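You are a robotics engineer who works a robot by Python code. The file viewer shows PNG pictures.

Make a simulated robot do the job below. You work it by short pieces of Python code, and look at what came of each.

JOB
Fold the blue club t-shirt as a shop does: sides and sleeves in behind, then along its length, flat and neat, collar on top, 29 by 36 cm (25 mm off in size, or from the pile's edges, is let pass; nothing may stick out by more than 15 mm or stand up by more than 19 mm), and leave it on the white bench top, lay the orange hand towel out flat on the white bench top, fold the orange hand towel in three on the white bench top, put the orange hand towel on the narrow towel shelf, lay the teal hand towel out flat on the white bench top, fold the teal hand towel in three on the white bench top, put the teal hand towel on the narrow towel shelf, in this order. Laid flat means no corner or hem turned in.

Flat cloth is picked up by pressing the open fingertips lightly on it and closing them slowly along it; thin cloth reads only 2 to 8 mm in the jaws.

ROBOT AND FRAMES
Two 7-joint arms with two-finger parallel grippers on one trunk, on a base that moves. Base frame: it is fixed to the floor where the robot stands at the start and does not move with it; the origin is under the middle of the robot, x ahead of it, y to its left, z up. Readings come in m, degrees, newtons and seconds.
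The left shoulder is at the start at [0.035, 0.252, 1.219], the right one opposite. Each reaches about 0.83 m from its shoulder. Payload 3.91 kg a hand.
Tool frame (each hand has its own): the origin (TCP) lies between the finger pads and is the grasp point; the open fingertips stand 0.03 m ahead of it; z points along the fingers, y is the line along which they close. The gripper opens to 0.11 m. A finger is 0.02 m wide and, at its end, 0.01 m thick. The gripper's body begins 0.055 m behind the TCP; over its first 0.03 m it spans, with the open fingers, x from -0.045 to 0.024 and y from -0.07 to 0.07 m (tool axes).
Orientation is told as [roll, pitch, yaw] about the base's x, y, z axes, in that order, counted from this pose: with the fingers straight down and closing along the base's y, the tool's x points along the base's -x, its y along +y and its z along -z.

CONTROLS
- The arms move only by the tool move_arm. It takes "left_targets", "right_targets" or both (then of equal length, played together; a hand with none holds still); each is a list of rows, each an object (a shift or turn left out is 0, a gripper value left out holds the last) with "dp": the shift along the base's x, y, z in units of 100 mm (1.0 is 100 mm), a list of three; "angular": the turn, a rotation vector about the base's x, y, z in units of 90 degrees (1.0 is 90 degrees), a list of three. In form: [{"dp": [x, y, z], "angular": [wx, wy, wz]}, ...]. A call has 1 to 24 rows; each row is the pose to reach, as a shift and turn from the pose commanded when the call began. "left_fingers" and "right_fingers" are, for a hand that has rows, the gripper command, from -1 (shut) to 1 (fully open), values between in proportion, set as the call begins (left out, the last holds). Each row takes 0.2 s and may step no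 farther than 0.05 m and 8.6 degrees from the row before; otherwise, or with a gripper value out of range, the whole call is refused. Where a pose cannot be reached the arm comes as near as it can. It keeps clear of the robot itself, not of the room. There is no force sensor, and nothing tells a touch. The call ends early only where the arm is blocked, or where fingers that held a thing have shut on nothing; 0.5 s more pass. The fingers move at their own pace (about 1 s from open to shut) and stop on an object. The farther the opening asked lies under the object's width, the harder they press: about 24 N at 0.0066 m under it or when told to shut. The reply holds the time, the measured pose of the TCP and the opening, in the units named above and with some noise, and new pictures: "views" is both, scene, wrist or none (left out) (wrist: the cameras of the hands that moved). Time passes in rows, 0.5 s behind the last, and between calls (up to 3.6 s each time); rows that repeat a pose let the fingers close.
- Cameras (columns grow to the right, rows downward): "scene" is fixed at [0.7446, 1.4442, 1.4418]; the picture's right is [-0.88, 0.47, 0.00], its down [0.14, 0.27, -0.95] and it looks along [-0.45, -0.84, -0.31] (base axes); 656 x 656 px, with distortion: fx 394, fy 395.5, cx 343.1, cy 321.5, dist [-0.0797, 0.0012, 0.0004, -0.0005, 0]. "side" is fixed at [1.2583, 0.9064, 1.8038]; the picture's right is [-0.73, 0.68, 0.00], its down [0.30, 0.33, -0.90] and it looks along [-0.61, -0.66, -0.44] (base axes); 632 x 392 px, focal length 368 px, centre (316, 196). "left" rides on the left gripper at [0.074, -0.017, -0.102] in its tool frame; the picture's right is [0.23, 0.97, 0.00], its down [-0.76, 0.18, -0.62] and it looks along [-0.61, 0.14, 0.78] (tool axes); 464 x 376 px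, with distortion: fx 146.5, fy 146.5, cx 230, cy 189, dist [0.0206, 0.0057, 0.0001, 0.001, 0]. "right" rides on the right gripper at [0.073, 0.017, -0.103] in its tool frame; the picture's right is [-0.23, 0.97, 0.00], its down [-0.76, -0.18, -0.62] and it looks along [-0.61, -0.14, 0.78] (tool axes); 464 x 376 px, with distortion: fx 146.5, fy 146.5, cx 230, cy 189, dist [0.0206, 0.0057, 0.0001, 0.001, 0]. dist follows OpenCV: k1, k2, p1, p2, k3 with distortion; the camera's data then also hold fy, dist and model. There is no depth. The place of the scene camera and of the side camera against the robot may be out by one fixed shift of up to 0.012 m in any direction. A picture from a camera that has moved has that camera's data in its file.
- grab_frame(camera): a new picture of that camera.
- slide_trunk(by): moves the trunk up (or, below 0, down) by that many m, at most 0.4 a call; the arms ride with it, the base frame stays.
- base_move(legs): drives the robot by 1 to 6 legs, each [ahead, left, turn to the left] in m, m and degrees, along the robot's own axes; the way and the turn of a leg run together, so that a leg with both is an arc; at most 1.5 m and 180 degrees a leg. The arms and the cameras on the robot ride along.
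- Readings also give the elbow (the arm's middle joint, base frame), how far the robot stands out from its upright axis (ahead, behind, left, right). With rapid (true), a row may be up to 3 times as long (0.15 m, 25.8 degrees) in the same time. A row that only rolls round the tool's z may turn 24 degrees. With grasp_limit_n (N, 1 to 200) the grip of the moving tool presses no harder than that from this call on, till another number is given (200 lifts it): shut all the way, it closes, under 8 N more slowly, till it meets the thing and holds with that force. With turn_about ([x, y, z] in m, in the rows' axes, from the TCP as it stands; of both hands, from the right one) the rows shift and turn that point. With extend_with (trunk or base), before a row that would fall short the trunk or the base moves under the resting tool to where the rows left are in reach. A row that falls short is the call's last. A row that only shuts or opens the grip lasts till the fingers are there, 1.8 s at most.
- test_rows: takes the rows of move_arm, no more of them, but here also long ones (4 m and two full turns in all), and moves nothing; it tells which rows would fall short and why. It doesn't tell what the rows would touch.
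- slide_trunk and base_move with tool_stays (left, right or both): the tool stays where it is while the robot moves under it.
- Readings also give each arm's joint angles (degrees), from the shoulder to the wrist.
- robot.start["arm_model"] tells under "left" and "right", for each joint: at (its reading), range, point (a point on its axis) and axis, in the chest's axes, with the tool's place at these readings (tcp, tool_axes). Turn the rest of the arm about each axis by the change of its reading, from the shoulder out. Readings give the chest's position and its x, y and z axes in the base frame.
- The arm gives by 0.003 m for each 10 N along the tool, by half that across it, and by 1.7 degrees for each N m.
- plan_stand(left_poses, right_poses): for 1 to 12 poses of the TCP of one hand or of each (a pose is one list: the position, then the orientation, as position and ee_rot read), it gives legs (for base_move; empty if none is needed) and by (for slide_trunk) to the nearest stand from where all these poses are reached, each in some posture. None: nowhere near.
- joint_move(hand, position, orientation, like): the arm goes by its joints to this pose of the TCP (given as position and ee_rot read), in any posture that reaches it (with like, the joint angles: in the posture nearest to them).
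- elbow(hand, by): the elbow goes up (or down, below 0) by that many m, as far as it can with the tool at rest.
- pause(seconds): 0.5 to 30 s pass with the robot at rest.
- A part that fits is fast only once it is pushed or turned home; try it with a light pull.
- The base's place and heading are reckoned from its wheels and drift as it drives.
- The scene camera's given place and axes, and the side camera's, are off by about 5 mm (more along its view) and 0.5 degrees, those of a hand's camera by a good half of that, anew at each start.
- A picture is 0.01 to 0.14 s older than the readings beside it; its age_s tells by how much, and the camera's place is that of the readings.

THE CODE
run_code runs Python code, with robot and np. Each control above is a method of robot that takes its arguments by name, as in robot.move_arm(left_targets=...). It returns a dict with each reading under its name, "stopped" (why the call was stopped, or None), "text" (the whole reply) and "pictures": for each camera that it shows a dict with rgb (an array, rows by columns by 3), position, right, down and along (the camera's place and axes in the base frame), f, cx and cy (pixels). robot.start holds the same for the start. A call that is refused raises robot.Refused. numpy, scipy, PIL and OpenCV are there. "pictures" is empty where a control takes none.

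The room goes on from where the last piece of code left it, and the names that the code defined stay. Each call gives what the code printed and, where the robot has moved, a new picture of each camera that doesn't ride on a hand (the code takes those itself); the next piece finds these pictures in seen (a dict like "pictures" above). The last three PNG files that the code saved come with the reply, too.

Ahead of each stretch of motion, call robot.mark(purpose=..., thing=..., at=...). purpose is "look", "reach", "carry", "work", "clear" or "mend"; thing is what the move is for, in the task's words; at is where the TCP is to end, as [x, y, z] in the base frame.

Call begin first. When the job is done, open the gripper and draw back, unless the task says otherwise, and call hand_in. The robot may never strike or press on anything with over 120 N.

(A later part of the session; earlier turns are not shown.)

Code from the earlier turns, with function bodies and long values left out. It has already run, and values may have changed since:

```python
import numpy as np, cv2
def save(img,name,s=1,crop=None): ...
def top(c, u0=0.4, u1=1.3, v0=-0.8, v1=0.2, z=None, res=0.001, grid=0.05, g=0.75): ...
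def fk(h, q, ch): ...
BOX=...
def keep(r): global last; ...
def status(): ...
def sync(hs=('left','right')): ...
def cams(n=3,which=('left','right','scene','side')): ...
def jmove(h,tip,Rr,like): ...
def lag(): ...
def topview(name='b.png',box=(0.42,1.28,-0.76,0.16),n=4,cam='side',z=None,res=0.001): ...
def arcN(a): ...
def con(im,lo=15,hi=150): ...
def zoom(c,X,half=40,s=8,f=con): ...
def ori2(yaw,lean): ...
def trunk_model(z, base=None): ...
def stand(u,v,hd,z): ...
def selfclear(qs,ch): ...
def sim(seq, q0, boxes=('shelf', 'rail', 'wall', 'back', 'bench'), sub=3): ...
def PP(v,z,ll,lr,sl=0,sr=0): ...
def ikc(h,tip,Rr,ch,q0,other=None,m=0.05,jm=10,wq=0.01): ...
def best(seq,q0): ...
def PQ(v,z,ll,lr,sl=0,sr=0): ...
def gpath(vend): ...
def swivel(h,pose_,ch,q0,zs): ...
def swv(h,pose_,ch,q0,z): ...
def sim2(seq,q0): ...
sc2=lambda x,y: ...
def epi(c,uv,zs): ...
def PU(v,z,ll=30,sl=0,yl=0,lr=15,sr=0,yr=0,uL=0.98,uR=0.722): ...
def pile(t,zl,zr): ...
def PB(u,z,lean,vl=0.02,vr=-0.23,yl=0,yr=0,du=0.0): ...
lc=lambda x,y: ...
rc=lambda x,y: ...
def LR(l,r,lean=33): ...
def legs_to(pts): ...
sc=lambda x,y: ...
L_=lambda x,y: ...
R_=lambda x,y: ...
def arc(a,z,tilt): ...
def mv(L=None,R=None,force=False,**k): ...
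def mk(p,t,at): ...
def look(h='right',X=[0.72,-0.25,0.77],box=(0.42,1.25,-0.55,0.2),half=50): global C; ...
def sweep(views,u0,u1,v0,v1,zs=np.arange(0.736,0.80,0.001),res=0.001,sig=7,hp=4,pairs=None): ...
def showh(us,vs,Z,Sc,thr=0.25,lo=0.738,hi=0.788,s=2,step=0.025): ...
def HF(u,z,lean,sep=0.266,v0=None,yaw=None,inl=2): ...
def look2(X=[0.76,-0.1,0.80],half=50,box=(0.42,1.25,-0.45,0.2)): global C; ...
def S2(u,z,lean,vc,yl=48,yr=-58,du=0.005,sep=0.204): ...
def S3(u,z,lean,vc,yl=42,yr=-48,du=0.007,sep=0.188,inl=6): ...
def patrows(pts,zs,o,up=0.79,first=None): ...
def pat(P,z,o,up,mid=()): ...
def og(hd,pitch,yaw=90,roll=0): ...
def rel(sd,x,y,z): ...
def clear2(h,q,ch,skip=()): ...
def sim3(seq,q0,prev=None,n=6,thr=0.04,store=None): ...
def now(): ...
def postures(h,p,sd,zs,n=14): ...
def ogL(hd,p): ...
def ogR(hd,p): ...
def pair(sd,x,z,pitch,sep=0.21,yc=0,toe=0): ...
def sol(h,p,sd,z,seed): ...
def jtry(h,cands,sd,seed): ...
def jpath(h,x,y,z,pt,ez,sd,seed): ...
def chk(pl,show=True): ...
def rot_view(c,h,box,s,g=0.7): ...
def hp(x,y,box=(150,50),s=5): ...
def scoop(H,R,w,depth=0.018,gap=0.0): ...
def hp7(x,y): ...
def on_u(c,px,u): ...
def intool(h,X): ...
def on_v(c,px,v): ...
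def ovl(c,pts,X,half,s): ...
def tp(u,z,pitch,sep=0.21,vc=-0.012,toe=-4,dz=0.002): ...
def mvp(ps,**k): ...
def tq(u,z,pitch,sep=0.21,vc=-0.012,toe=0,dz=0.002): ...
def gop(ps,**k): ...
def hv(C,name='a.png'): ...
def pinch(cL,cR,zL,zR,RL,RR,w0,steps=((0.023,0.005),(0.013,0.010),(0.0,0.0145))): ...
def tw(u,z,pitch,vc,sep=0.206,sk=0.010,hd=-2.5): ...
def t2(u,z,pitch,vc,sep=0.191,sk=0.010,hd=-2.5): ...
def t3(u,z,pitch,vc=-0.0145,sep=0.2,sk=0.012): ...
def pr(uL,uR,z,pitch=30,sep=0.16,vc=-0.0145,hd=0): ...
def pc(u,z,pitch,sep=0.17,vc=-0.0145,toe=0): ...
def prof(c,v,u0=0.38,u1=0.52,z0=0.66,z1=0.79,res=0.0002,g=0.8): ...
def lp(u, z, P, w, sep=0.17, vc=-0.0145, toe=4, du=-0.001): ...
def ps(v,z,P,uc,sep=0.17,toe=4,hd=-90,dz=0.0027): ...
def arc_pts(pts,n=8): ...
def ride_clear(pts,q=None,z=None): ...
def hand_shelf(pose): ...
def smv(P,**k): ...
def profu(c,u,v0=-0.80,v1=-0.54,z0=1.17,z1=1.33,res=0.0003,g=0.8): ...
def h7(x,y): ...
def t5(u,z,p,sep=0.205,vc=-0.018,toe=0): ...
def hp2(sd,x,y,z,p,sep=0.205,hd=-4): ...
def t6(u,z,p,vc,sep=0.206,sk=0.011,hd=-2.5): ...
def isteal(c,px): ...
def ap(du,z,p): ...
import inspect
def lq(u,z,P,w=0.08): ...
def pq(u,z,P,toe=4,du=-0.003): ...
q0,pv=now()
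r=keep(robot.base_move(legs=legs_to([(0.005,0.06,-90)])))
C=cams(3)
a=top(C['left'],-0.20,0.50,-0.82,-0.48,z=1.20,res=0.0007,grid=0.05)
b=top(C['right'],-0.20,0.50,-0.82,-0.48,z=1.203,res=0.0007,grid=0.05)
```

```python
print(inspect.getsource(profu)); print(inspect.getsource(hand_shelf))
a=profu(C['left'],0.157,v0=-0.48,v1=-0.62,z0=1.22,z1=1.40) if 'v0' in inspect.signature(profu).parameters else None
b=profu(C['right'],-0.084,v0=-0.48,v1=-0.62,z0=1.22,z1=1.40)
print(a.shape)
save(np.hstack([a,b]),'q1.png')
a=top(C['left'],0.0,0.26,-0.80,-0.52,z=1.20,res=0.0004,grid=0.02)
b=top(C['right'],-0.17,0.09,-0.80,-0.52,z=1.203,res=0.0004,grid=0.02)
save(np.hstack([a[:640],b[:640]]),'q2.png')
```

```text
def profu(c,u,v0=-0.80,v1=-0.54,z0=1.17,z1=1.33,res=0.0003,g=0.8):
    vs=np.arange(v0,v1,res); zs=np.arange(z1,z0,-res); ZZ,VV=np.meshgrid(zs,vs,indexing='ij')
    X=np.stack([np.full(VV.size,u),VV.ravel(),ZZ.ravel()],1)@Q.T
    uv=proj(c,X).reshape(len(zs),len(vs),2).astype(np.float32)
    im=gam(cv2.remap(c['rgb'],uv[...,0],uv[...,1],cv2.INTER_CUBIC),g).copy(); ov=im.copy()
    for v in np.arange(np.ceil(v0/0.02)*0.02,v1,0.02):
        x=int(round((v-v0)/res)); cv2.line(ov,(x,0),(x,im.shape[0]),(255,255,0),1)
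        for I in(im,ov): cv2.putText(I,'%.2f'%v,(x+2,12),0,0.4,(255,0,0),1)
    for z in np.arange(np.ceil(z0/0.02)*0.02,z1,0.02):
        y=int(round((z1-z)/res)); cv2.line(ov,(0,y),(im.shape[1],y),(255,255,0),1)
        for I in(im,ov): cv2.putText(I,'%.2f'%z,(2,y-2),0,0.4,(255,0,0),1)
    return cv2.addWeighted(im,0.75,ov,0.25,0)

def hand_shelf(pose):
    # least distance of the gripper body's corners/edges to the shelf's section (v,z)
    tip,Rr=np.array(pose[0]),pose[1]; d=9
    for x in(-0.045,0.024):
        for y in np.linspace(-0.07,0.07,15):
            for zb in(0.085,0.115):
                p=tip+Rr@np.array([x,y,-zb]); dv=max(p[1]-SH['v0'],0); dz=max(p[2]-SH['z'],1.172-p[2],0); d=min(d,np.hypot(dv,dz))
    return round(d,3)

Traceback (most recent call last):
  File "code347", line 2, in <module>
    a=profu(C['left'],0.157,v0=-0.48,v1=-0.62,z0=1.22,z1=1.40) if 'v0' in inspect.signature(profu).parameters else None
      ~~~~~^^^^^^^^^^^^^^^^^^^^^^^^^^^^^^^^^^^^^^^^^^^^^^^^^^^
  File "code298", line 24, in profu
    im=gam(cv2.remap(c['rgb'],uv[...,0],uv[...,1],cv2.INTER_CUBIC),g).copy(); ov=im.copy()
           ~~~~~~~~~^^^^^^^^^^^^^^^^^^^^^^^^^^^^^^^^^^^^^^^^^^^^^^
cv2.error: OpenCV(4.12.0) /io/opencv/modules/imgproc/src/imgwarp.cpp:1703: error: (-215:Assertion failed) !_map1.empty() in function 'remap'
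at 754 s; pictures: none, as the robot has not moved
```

```python
a=profu(C['left'],0.157,v0=-0.62,v1=-0.46,z0=1.22,z1=1.40)
b=profu(C['right'],-0.084,v0=-0.62,v1=-0.46,z0=1.22,z1=1.40)
save(np.hstack([a,b]),'q1.png')
a=top(C['left'],0.0,0.26,-0.80,-0.52,z=1.20,res=0.0004,grid=0.02)
b=top(C['right'],-0.17,0.09,-0.80,-0.52,z=1.203,res=0.0004,grid=0.02)
save(np.hstack([a[:640],b[:640]]),'q2.png')
```

```text
at 754 s; pictures: q1.png, q2.png
```

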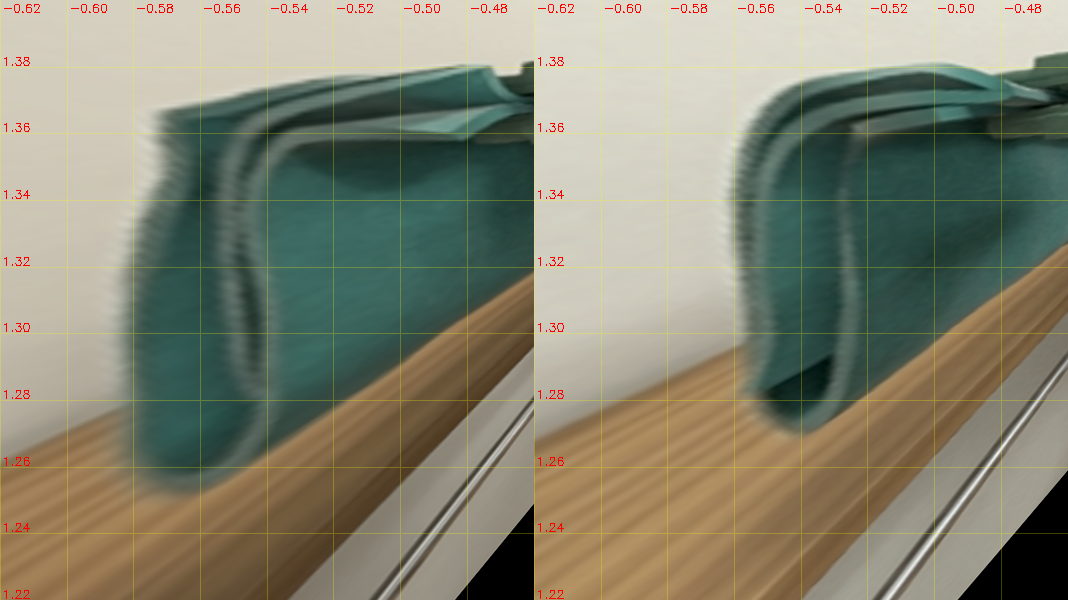

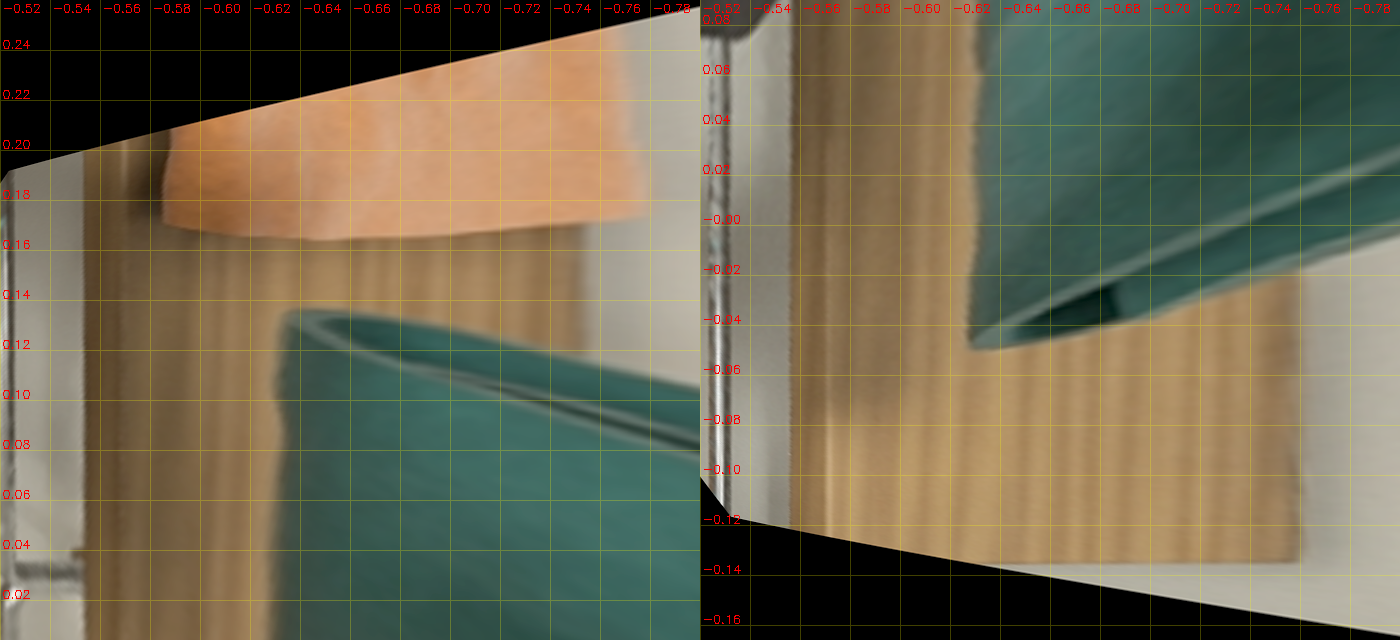

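```python
UC=0.016
mk('carry','teal hand towel',[UC+0.085,-0.593,1.233])
r=smv([ps(-0.60,1.352,82,UC),ps(-0.67,1.338,82,UC),ps(-0.696,1.324,81,UC)])
status()
C=cams(3,('left','right'))
save(np.hstack([C['left']['rgb'],C['right']['rgb']]),'q1.png',s=1.6)
a=profu(C['left'],UC+0.122,v0=-0.80,v1=-0.62,z0=1.17,z1=1.36)
b=profu(C['right'],UC-0.120,v0=-0.80,v1=-0.62,z0=1.17,z1=1.36)
save(np.hstack([a,b]),'q2.png')
```

```text
hand-shelf 0.065
rows 6 ok True err 0.0 {'left': ([88, 16, 47, 107, 9, 86, 48], [88, 7, -47, 68, 9, -57, -48]), 'right': ([87, 16, 47, 107, 8, 89, 45], [87, 11, -47, 73, 7, -62, -45])} {}
t 756.8 base [0.0067 0.0563] -87.8 chest [0.0034 0.0658 1.2561] pitch 9.1
left tip [ 0.1009 -0.6963  1.3241] rpy [ 81.    0.  176.2] w 0.0078 [ 88.   7. -47.  68.   8. -58. -48.] elb [ 0.29 -0.27  1.21] ('shelf', 0.035)
right tip [-0.0688 -0.6964  1.3266] rpy [-81.2  -0.1   4.1] w 0.0078 [ 87.  11. -47.  73.   7. -61. -46.] elb [-0.27 -0.29  1.2 ] ('shelf', 0.037)
at 759 s; pictures: scene, side, q1.png, q2.png
```

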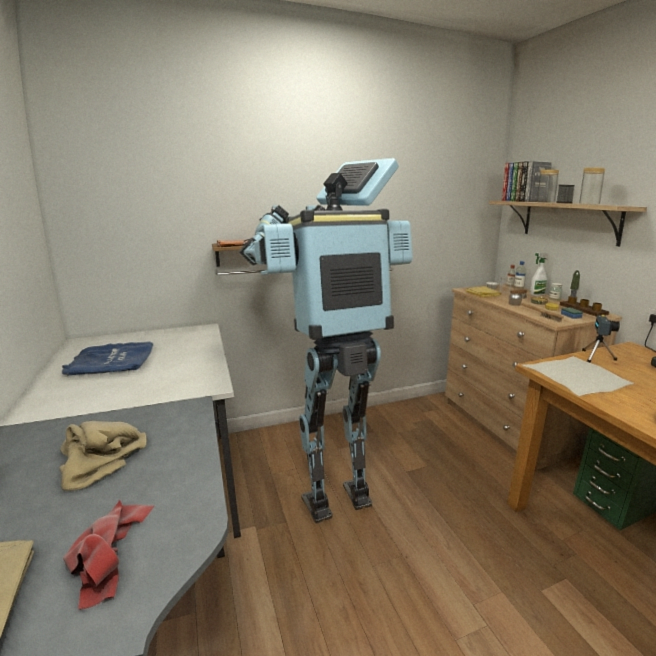

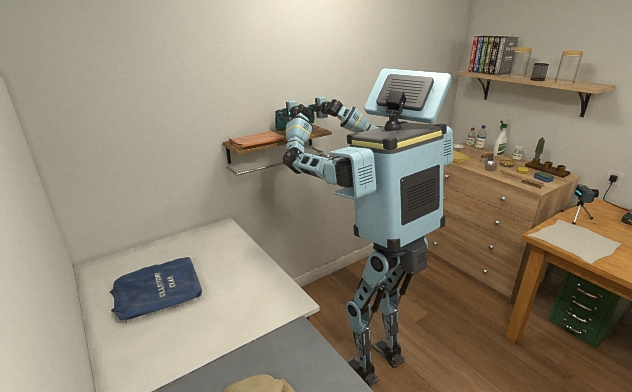

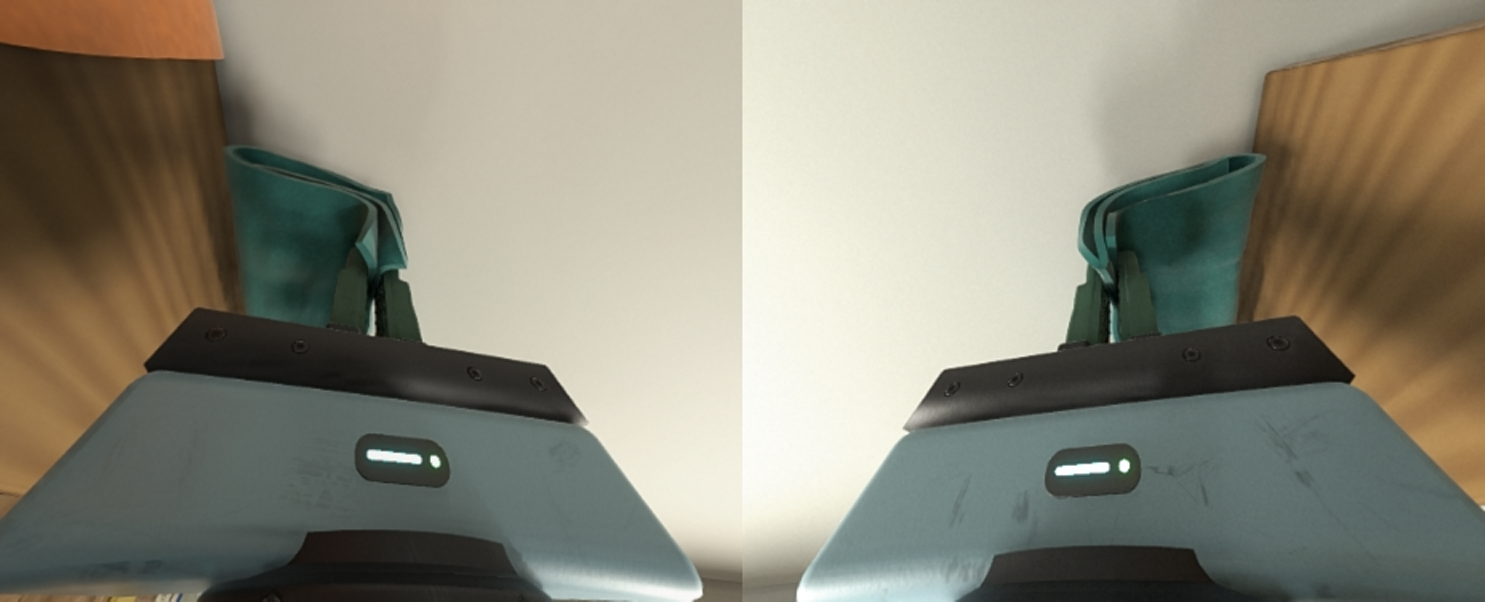

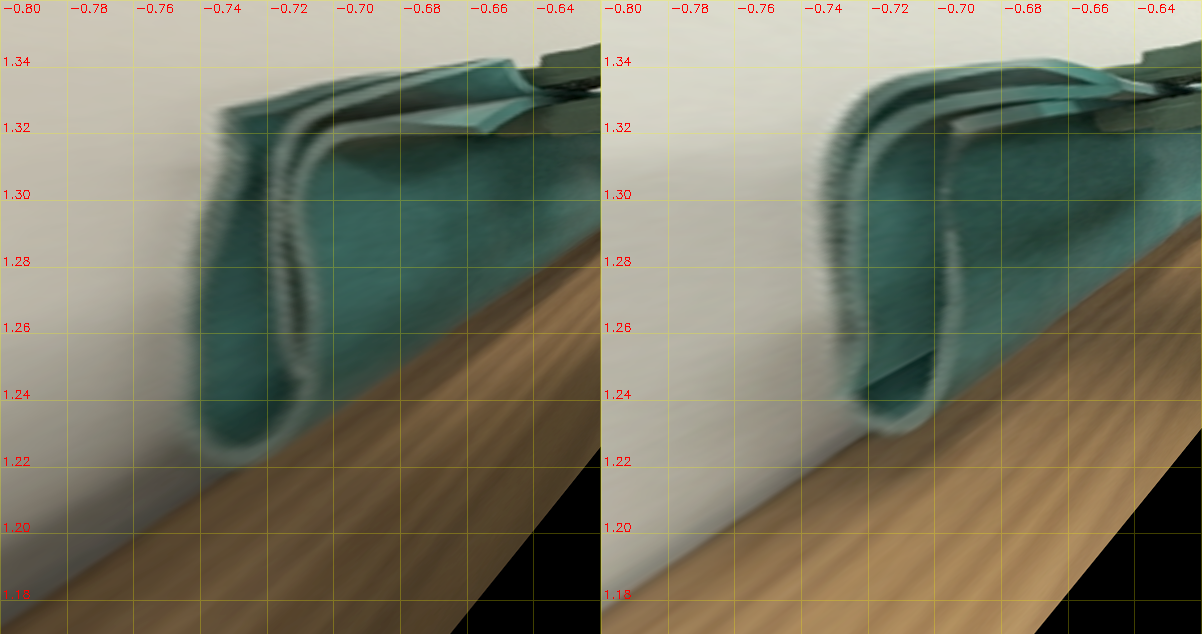

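```python
r=smv([ps(-0.712,1.311,80,UC),ps(-0.708,1.299,79,UC),ps(-0.693,1.291,78,UC),ps(-0.673,1.283,77,UC),ps(-0.653,1.271,77,UC)],vmax=0.012)
status()
C=cams(3,('left','right'))
save(np.hstack([C['left']['rgb'],C['right']['rgb']]),'q1.png',s=1.6)
a=profu(C['left'],UC+0.122,v0=-0.78,v1=-0.58,z0=1.17,z1=1.32)
b=profu(C['right'],UC-0.120,v0=-0.78,v1=-0.58,z0=1.17,z1=1.32)
save(np.hstack([a,b]),'q2.png')
```

```text
hand-shelf 0.022
rows 10 ok True err 0.0 {'left': ([88, 12, 48, 83, 9, 66, 49], [80, 12, -48, 83, 8, -66, -46]), 'right': ([88, 14, 48, 86, 8, 70, 46], [80, 14, -48, 86, 6, -70, -43])} {}
t 761.8 base [0.0067 0.0563] -87.8 chest [0.0033 0.0657 1.2561] pitch 9.2
left tip [ 0.1001 -0.6531  1.2712] rpy [ 77.2   0.  176. ] w 0.0078 [ 80.  12. -48.  83.   8. -66. -46.] elb [ 0.31 -0.26  1.16] ('shelf', -0.003)
right tip [-0.0698 -0.6535  1.2736] rpy [-77.3   0.    4.1] w 0.0078 [ 80.  14. -48.  87.   6. -70. -43.] elb [-0.3  -0.28  1.16] ('shelf', -0.003)
at 762 s; pictures: scene, side, q1.png, q2.png
```

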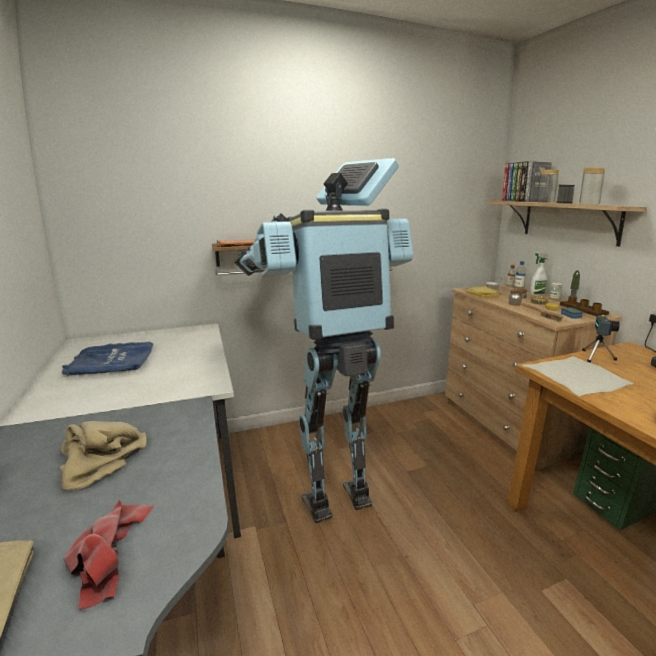

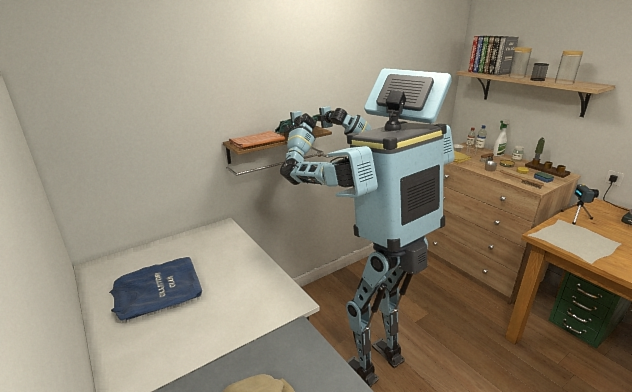

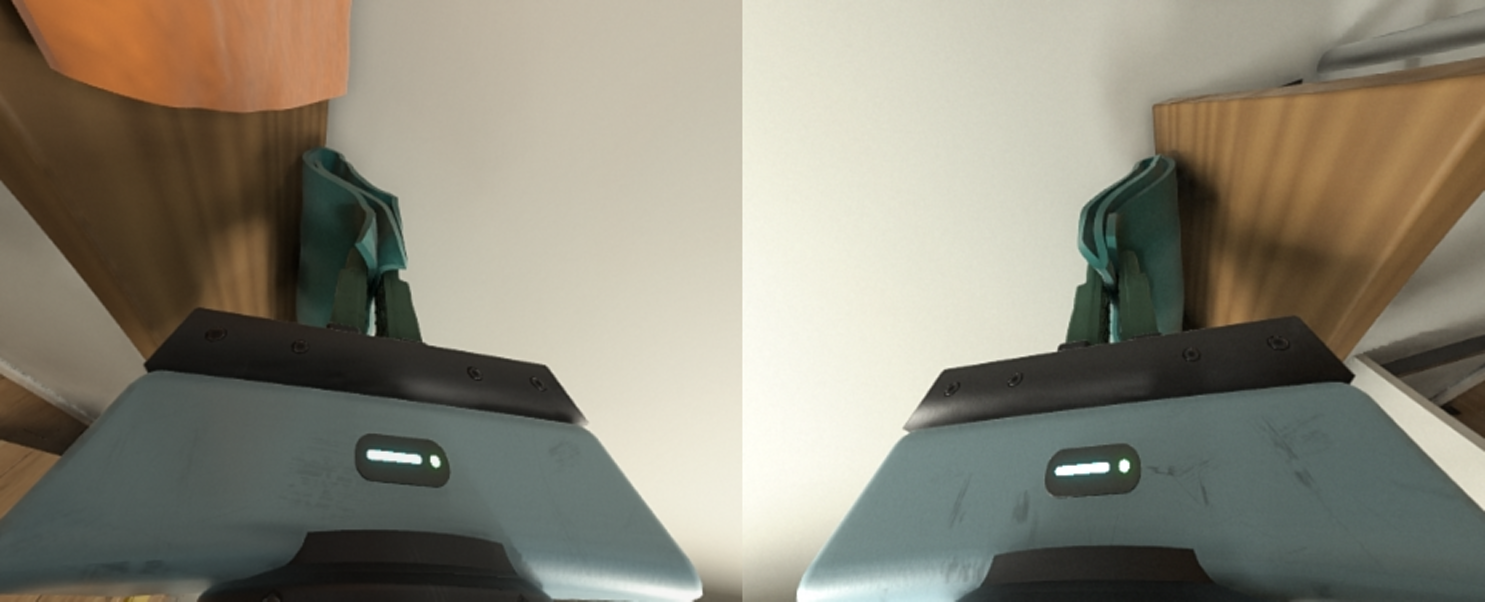

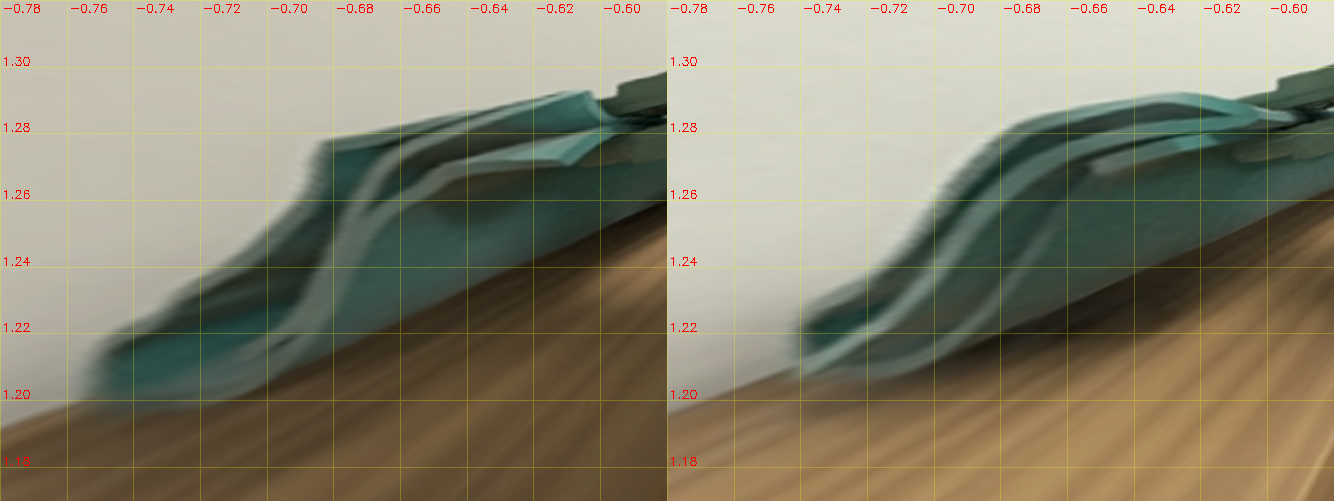

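```python
r=smv([ps(-0.637,1.251,76,UC),ps(-0.625,1.226,76,UC)],vmax=0.012)
status()
C=cams(3,('left','right'))
save(np.hstack([C['left']['rgb'],C['right']['rgb']]),'q1.png',s=1.6)
a=profu(C['left'],UC+0.122,v0=-0.78,v1=-0.55,z0=1.17,z1=1.28)
b=profu(C['right'],UC-0.120,v0=-0.78,v1=-0.55,z0=1.17,z1=1.28)
save(np.vstack([a,b]),'q2.png',s=1.3)
a=profu(C['left'],UC+0.085,v0=-0.70,v1=-0.54,z0=1.17,z1=1.28)
b=profu(C['right'],UC-0.085,v0=-0.70,v1=-0.54,z0=1.17,z1=1.28)
save(np.hstack([a,b]),'q3.png',s=1.3)
```

```text
hand-shelf 0.021
rows 6 ok True err 0.0 {'left': ([79, 14, 49, 92, 8, 69, 45], [74, 14, -49, 92, 5, -69, -43]), 'right': ([79, 17, 49, 95, 6, 73, 43], [74, 17, -49, 95, 3, -73, -40])} {}
t 763.5 base [0.0067 0.0563] -87.8 chest [0.0034 0.0658 1.2561] pitch 9.1
left tip [ 0.0998 -0.6254  1.2268] rpy [ 76.1   0.2 175.9] w 0.0078 [ 74.  14. -49.  92.   5. -69. -43.] elb [ 0.33 -0.25  1.13] ('shelf', 0.01)
right tip [-0.0699 -0.6251  1.2286] rpy [-76.2  -0.2   4.2] w 0.0078 [ 73.  17. -49.  95.   3. -73. -40.] elb [-0.31 -0.27  1.13] ('shelf', 0.011)
at 763 s; pictures: scene, side, q1.png, q2.png, q3.png
```

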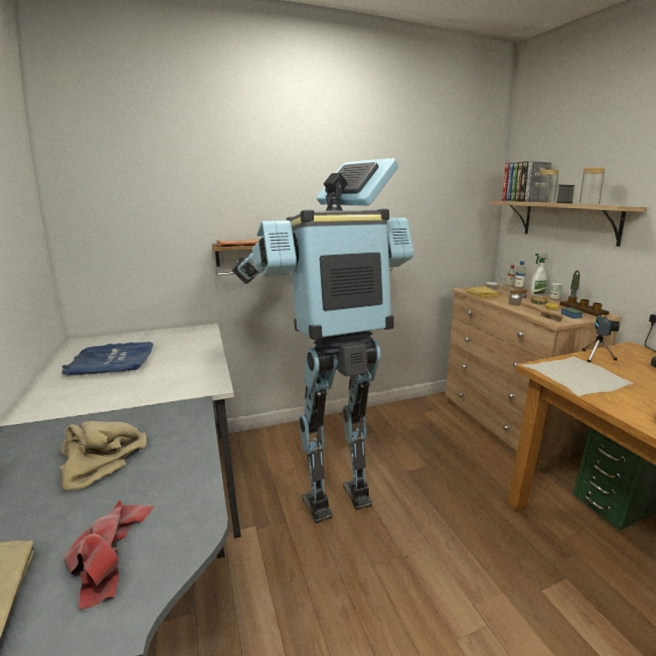

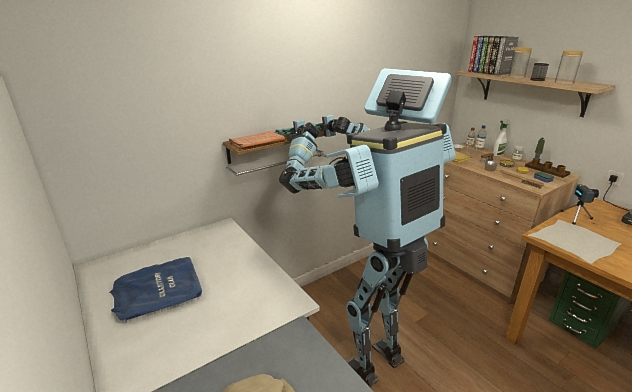

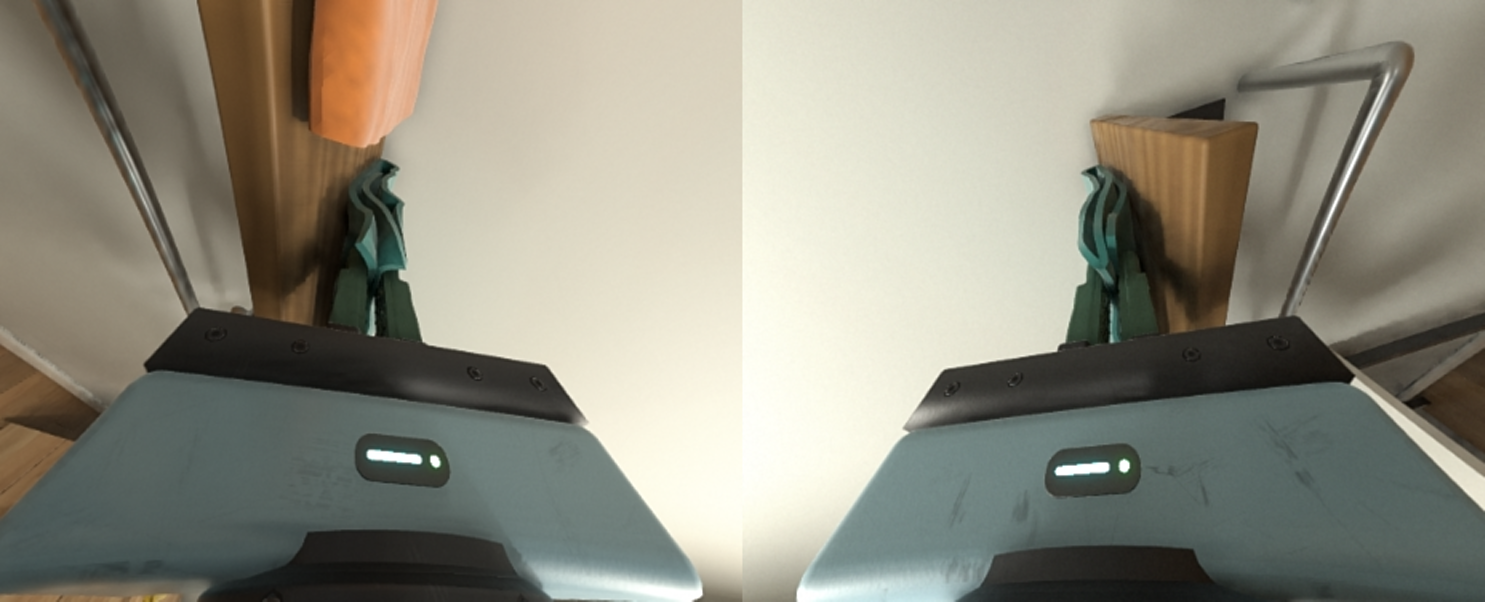

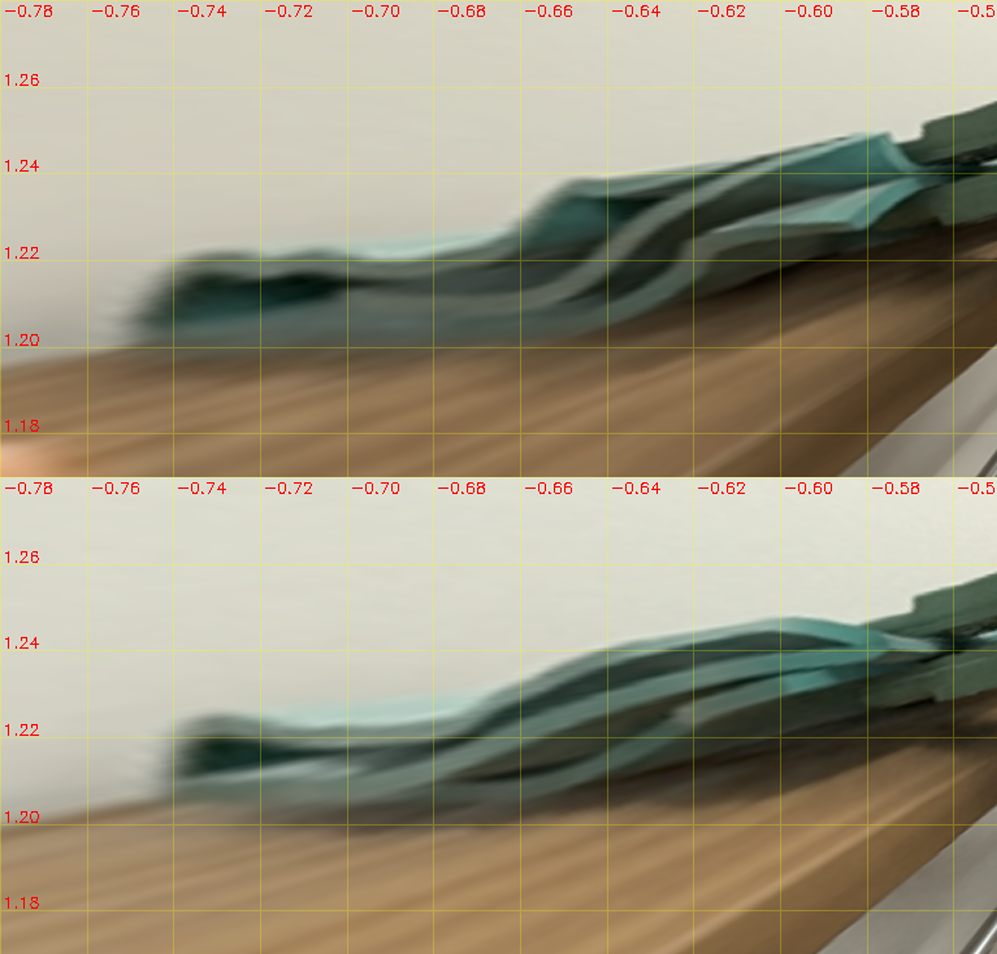

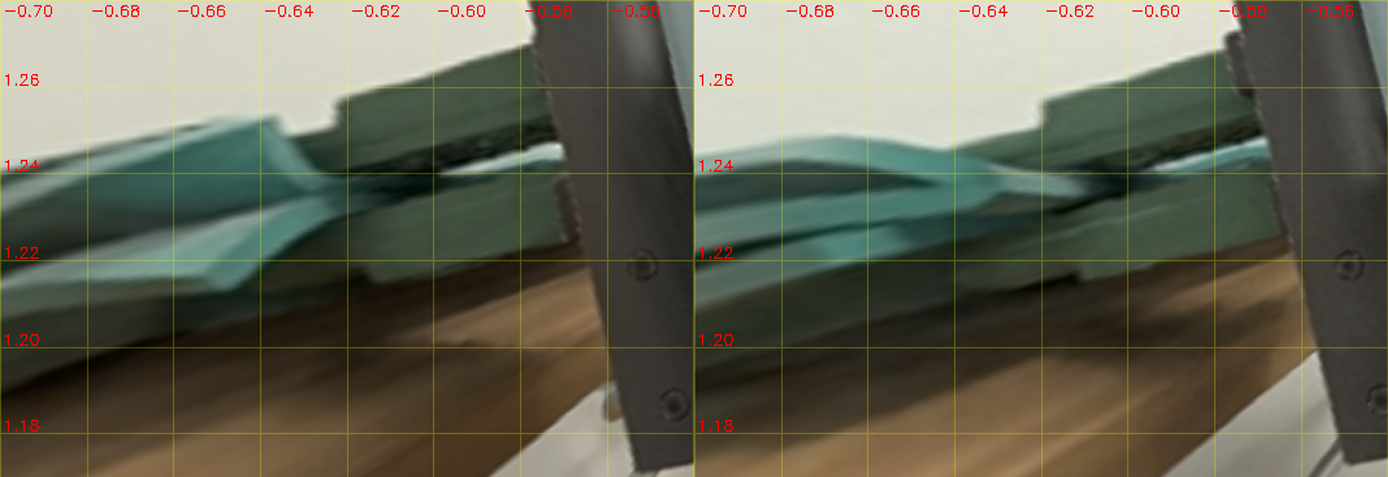

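```python
mk('clear','teal hand towel',[UC+0.138,-0.505,1.258])
S=[ps(-0.625,1.2275,76,UC),ps(-0.625,1.2275,76,UC),ps(-0.6245,1.2275,76,UC,sep=0.19),ps(-0.623,1.2275,76,UC,sep=0.215),ps(-0.620,1.2275,76,UC,sep=0.24),ps(-0.614,1.2275,76,UC,sep=0.262),ps(-0.60,1.228,76,UC,sep=0.272),ps(-0.58,1.231,76,UC,sep=0.275),ps(-0.555,1.24,76,UC,sep=0.275),ps(-0.535,1.255,75,UC,sep=0.275)]
print(min(hand_shelf(p) for s in S for p in s))
sv=BOX['shelf']; BOX['shelf']=([-0.145,-0.76,1.172],[0.45,-0.605,1.185]); BOXw=BOX['wall']; BOX['wall']=([-2,-1.5,0],[2,-0.762,3])
try: r=gop(S,wl=0.025,wr=0.025)
finally: BOX['shelf']=sv; BOX['wall']=BOXw
status()
C=cams(3)
save(np.hstack([C['left']['rgb'],C['right']['rgb']]),'q1.png',s=1.6)
a=top(C['left'],-0.17,0.30,-0.80,-0.52,z=1.215,res=0.0006,grid=0.05)
b=top(C['right'],-0.17,0.30,-0.80,-0.52,z=1.218,res=0.0006,grid=0.05)
save(np.hstack([a,b]),'q2.png')
```

```text
0.033
rows 10 ok True err 0.0 {'left': ([74, 25, 49, 115, 12, 83, 45], [71, 25, -44, 115, 12, -83, -43]), 'right': ([74, 27, 49, 118, 10, 88, 42], [71, 27, -44, 118, 10, -88, -41])} {}
t 766.0 base [0.0067 0.0563] -87.8 chest [0.0034 0.0659 1.2562] pitch 9.1
left tip [ 0.1533 -0.5347  1.2546] rpy [ 74.9   0.  175.9] w 0.0244 [ 71.  26. -44. 115.  12. -83. -43.] elb [ 0.39 -0.22  1.13] ('shelf', 0.103)
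right tip [-0.1221 -0.5349  1.257 ] rpy [-75.1  -0.1   3.8] w 0.0248 [ 71.  28. -45. 118.  10. -88. -40.] elb [-0.37 -0.25  1.13] ('shelf', 0.104)
at 766 s; pictures: scene, side, q1.png, q2.png
```

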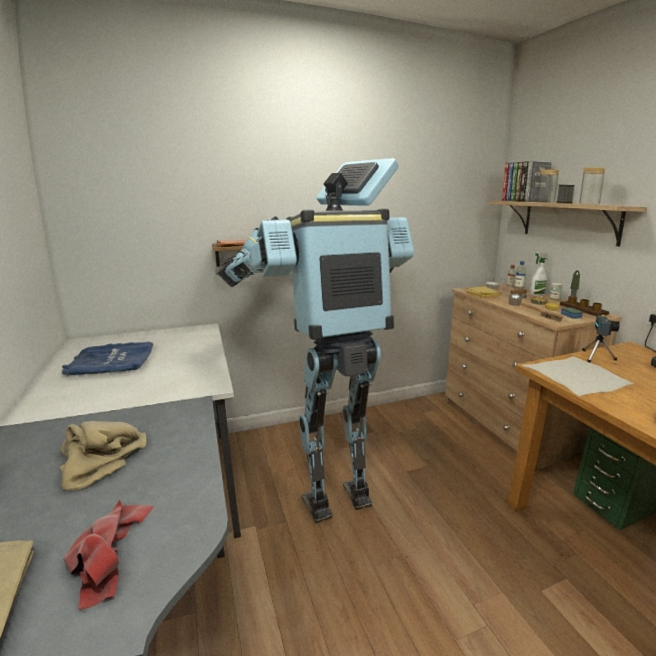

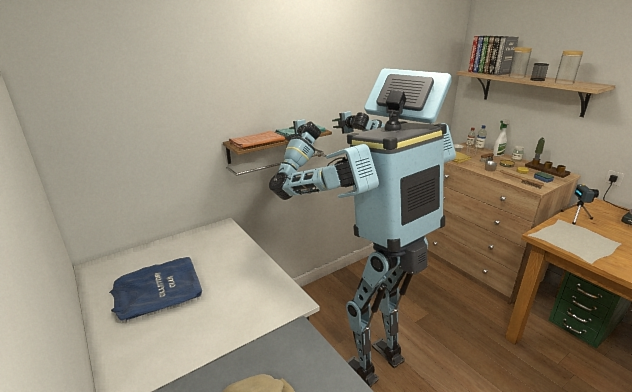

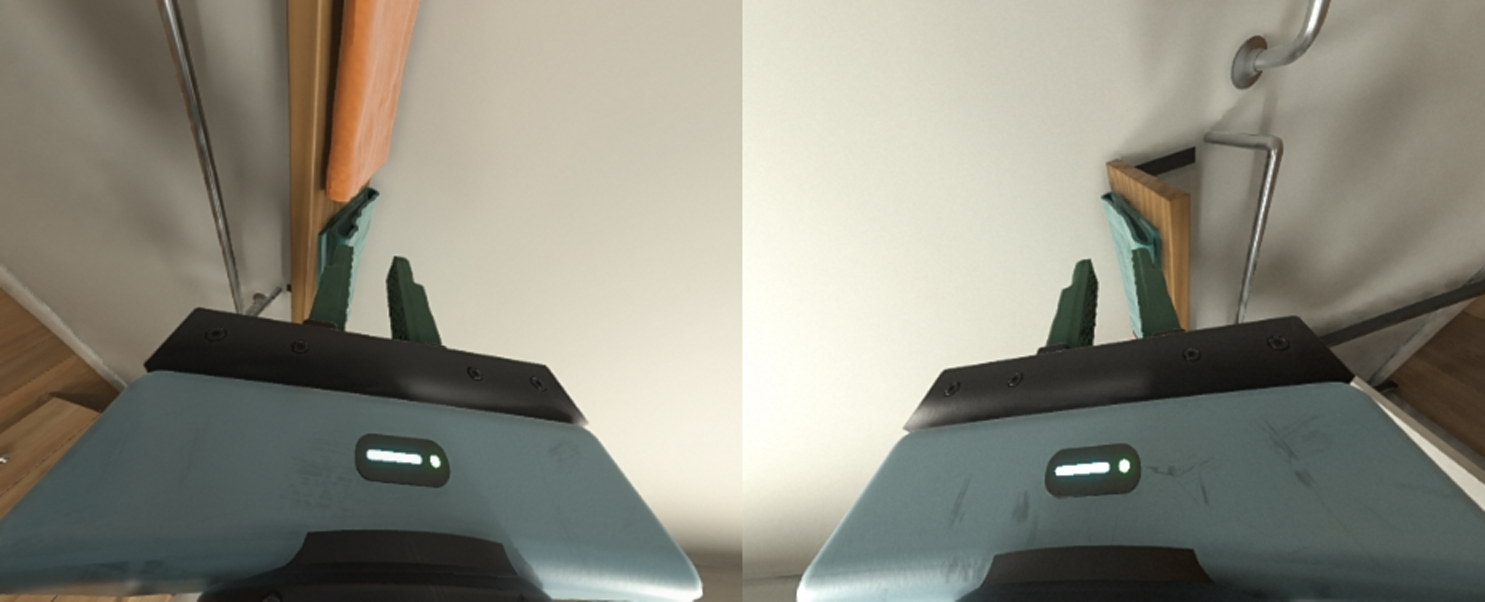

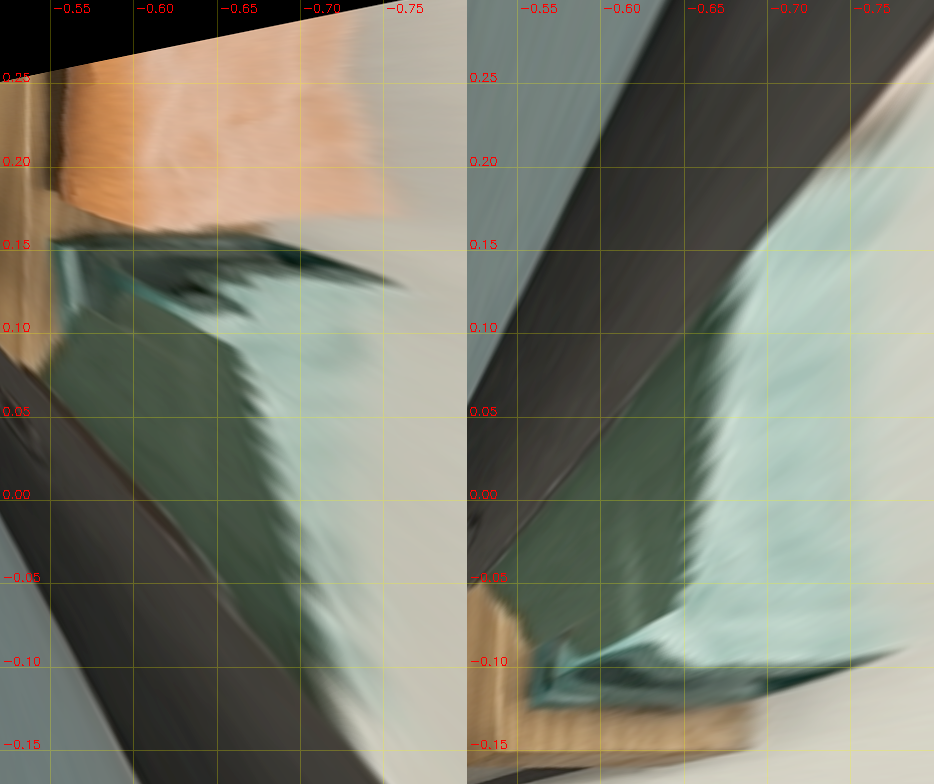

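```python
a=profu(C['left'],UC+0.122,v0=-0.78,v1=-0.55,z0=1.17,z1=1.28)
b=profu(C['right'],UC-0.120,v0=-0.78,v1=-0.55,z0=1.17,z1=1.28)
save(np.vstack([a,b]),'q3.png',s=1.3)
mk('clear','teal hand towel',[UC+0.138,-0.48,1.36])
r=mvp([ps(-0.515,1.30,68,UC,sep=0.275),ps(-0.505,1.345,58,UC,sep=0.275)],wl=0.11,wr=0.11)
status()
C=cams(3)
save(np.hstack([C['left']['rgb'],C['right']['rgb']]),'q1.png',s=1.6)
a=top(C['left'],-0.17,0.36,-0.80,-0.52,z=1.212,res=0.0006,grid=0.05)
b=top(C['right'],-0.17,0.36,-0.80,-0.52,z=1.215,res=0.0006,grid=0.05)
save(np.hstack([a,b]),'q2.png')
```

```text
rows 3 ok False err 0.0 {'left': ([90, 24, 42, 115, 34, 107, 49], [90, 18, -37, 105, 34, -107, -49]), 'right': ([90, 26, 42, 118, 32, 111, 47], [90, 19, -37, 107, 32, -111, -47])} {}
NOT RUN
t 766.0 base [0.0067 0.0563] -87.8 chest [0.0034 0.0659 1.2562] pitch 9.1
left tip [ 0.1533 -0.5347  1.2546] rpy [ 74.9   0.  175.9] w 0.0244 [ 71.  26. -44. 115.  12. -83. -43.] elb [ 0.39 -0.22  1.13] ('shelf', 0.103)
right tip [-0.1221 -0.5349  1.257 ] rpy [-75.1  -0.1   3.8] w 0.0248 [ 71.  28. -45. 118.  10. -88. -40.] elb [-0.37 -0.25  1.13] ('shelf', 0.104)
at 766 s; pictures: q3.png, q1.png, q2.png
```

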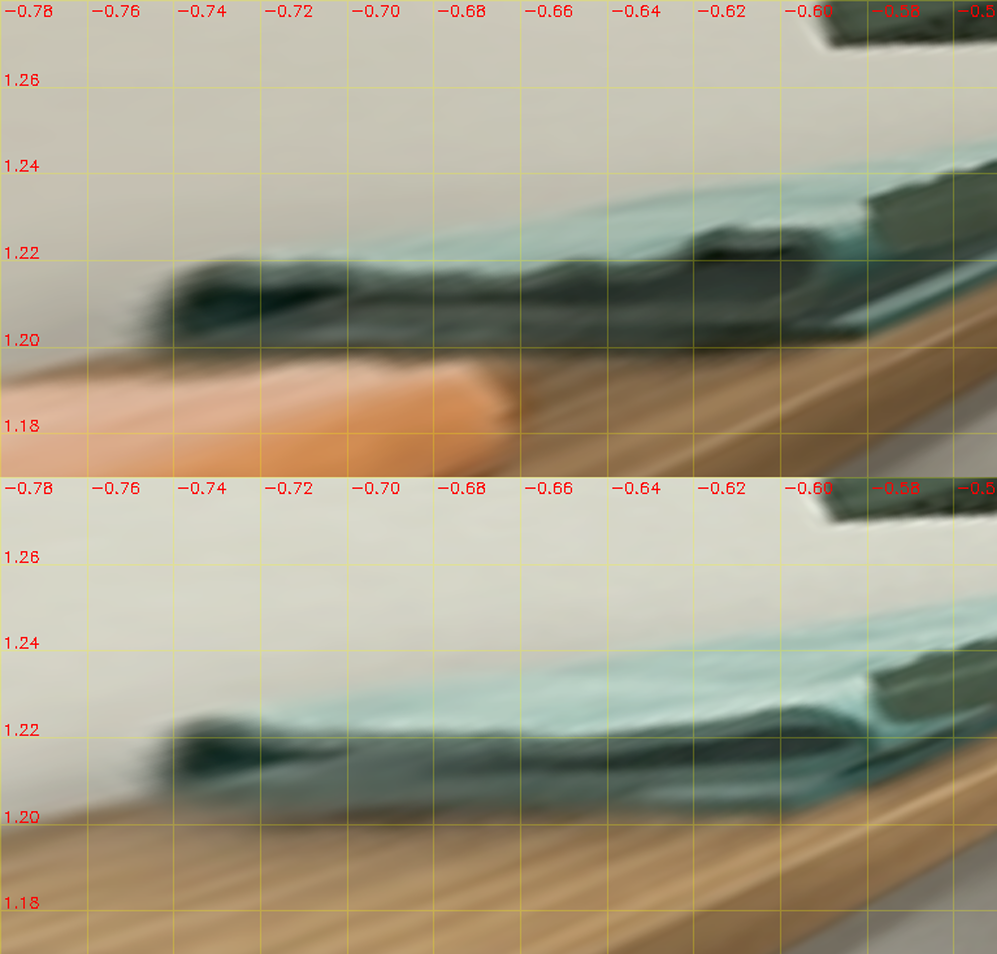

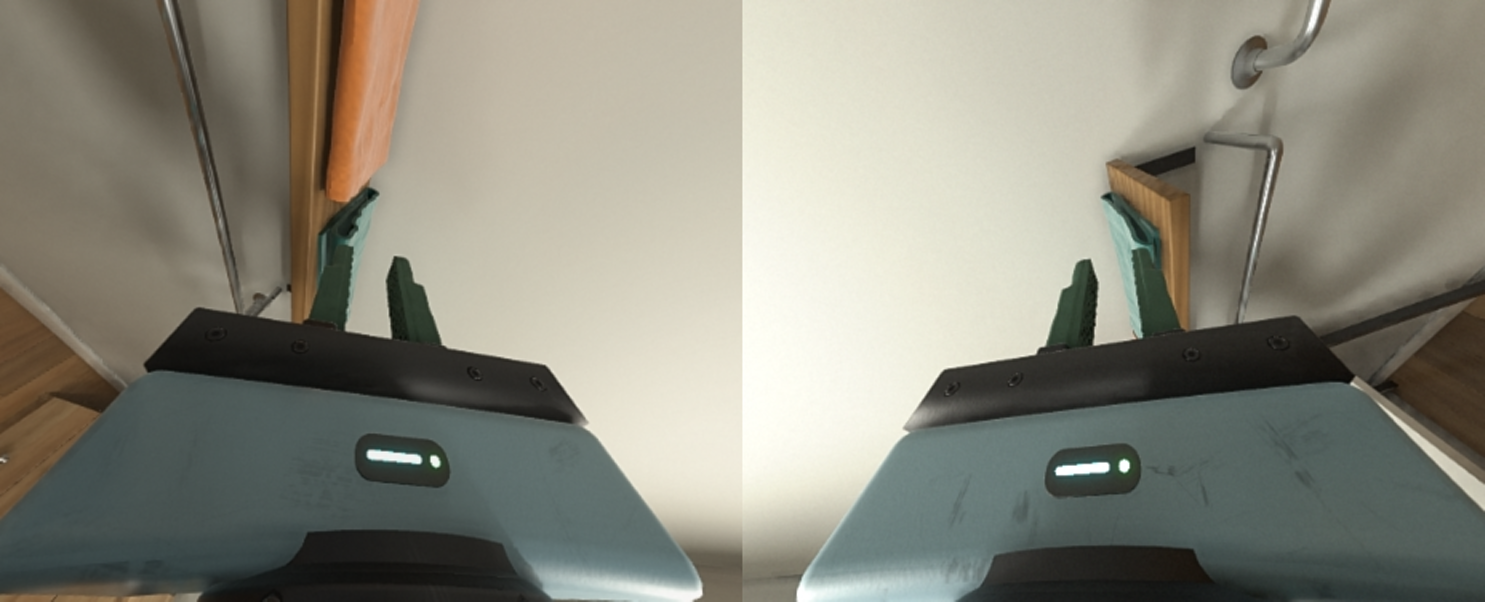

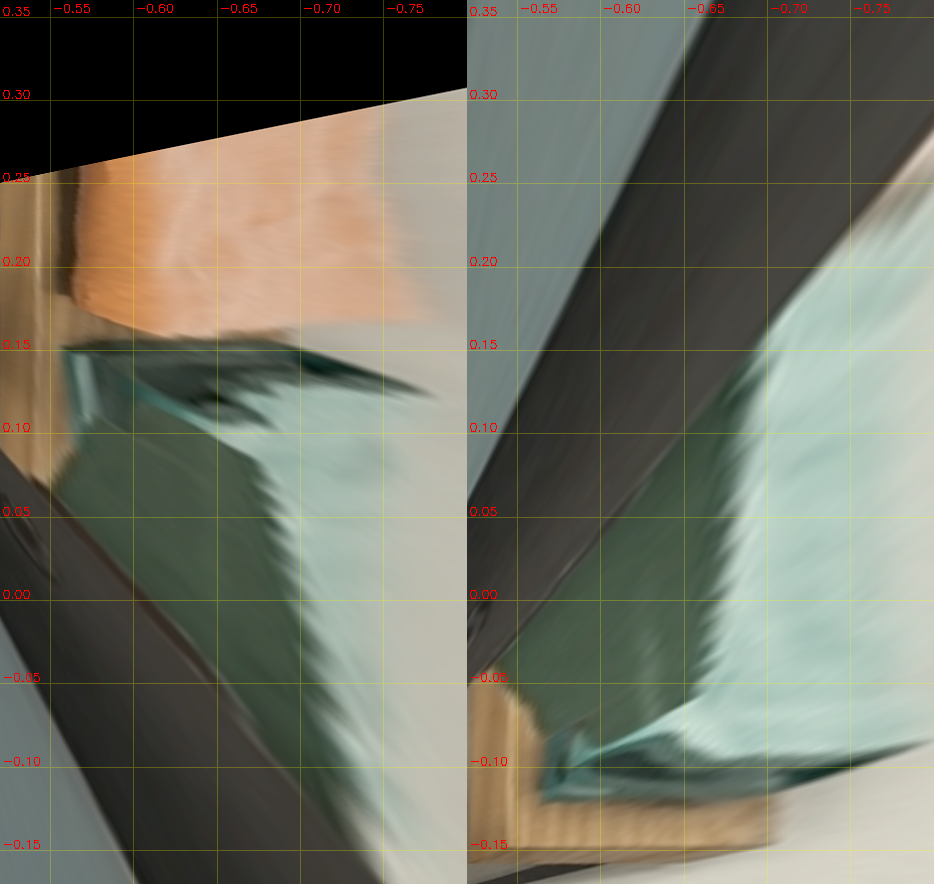

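```python
mk('clear','teal hand towel',[UC+0.138,-0.47,1.36])
r=mvp([ps(-0.515,1.30,72,UC,sep=0.275),ps(-0.50,1.345,68,UC,sep=0.275)],wl=0.11,wr=0.11)
status()
C=cams(3)
save(np.hstack([C['left']['rgb'],C['right']['rgb']]),'q1.png',s=1.6)
a=top(C['left'],-0.17,0.36,-0.80,-0.52,z=1.212,res=0.0006,grid=0.05)
b=top(C['right'],-0.17,0.36,-0.80,-0.52,z=1.215,res=0.0006,grid=0.05)
save(np.hstack([a,b]),'q2.png')
save(C['side']['rgb'],'q3.png',s=4,crop=(90,100,380,340))
```

```text
rows 3 ok True err 0.0 {'left': ([85, 25, 43, 116, 27, 101, 47], [85, 21, -39, 113, 27, -101, -47]), 'right': ([86, 26, 43, 119, 25, 106, 45], [86, 22, -39, 115, 25, -106, -45])} {}
t 767.1 base [0.0067 0.0563] -87.8 chest [0.0036 0.0653 1.2561] pitch 9.2
left tip [ 0.1527 -0.5003  1.345 ] rpy [ 67.9  -0.1 176. ] w 0.1099 [  85.   21.  -39.  113.   27. -101.  -46.] elb [ 0.37 -0.25  1.2 ] ('shelf', 0.174)
right tip [-0.1219 -0.5004  1.3478] rpy [-68.1  -0.2   3.9] w 0.1099 [  86.   22.  -38.  116.   25. -106.  -45.] elb [-0.34 -0.28  1.2 ] ('shelf', 0.176)
at 767 s; pictures: scene, side, q1.png, q2.png, q3.png
```

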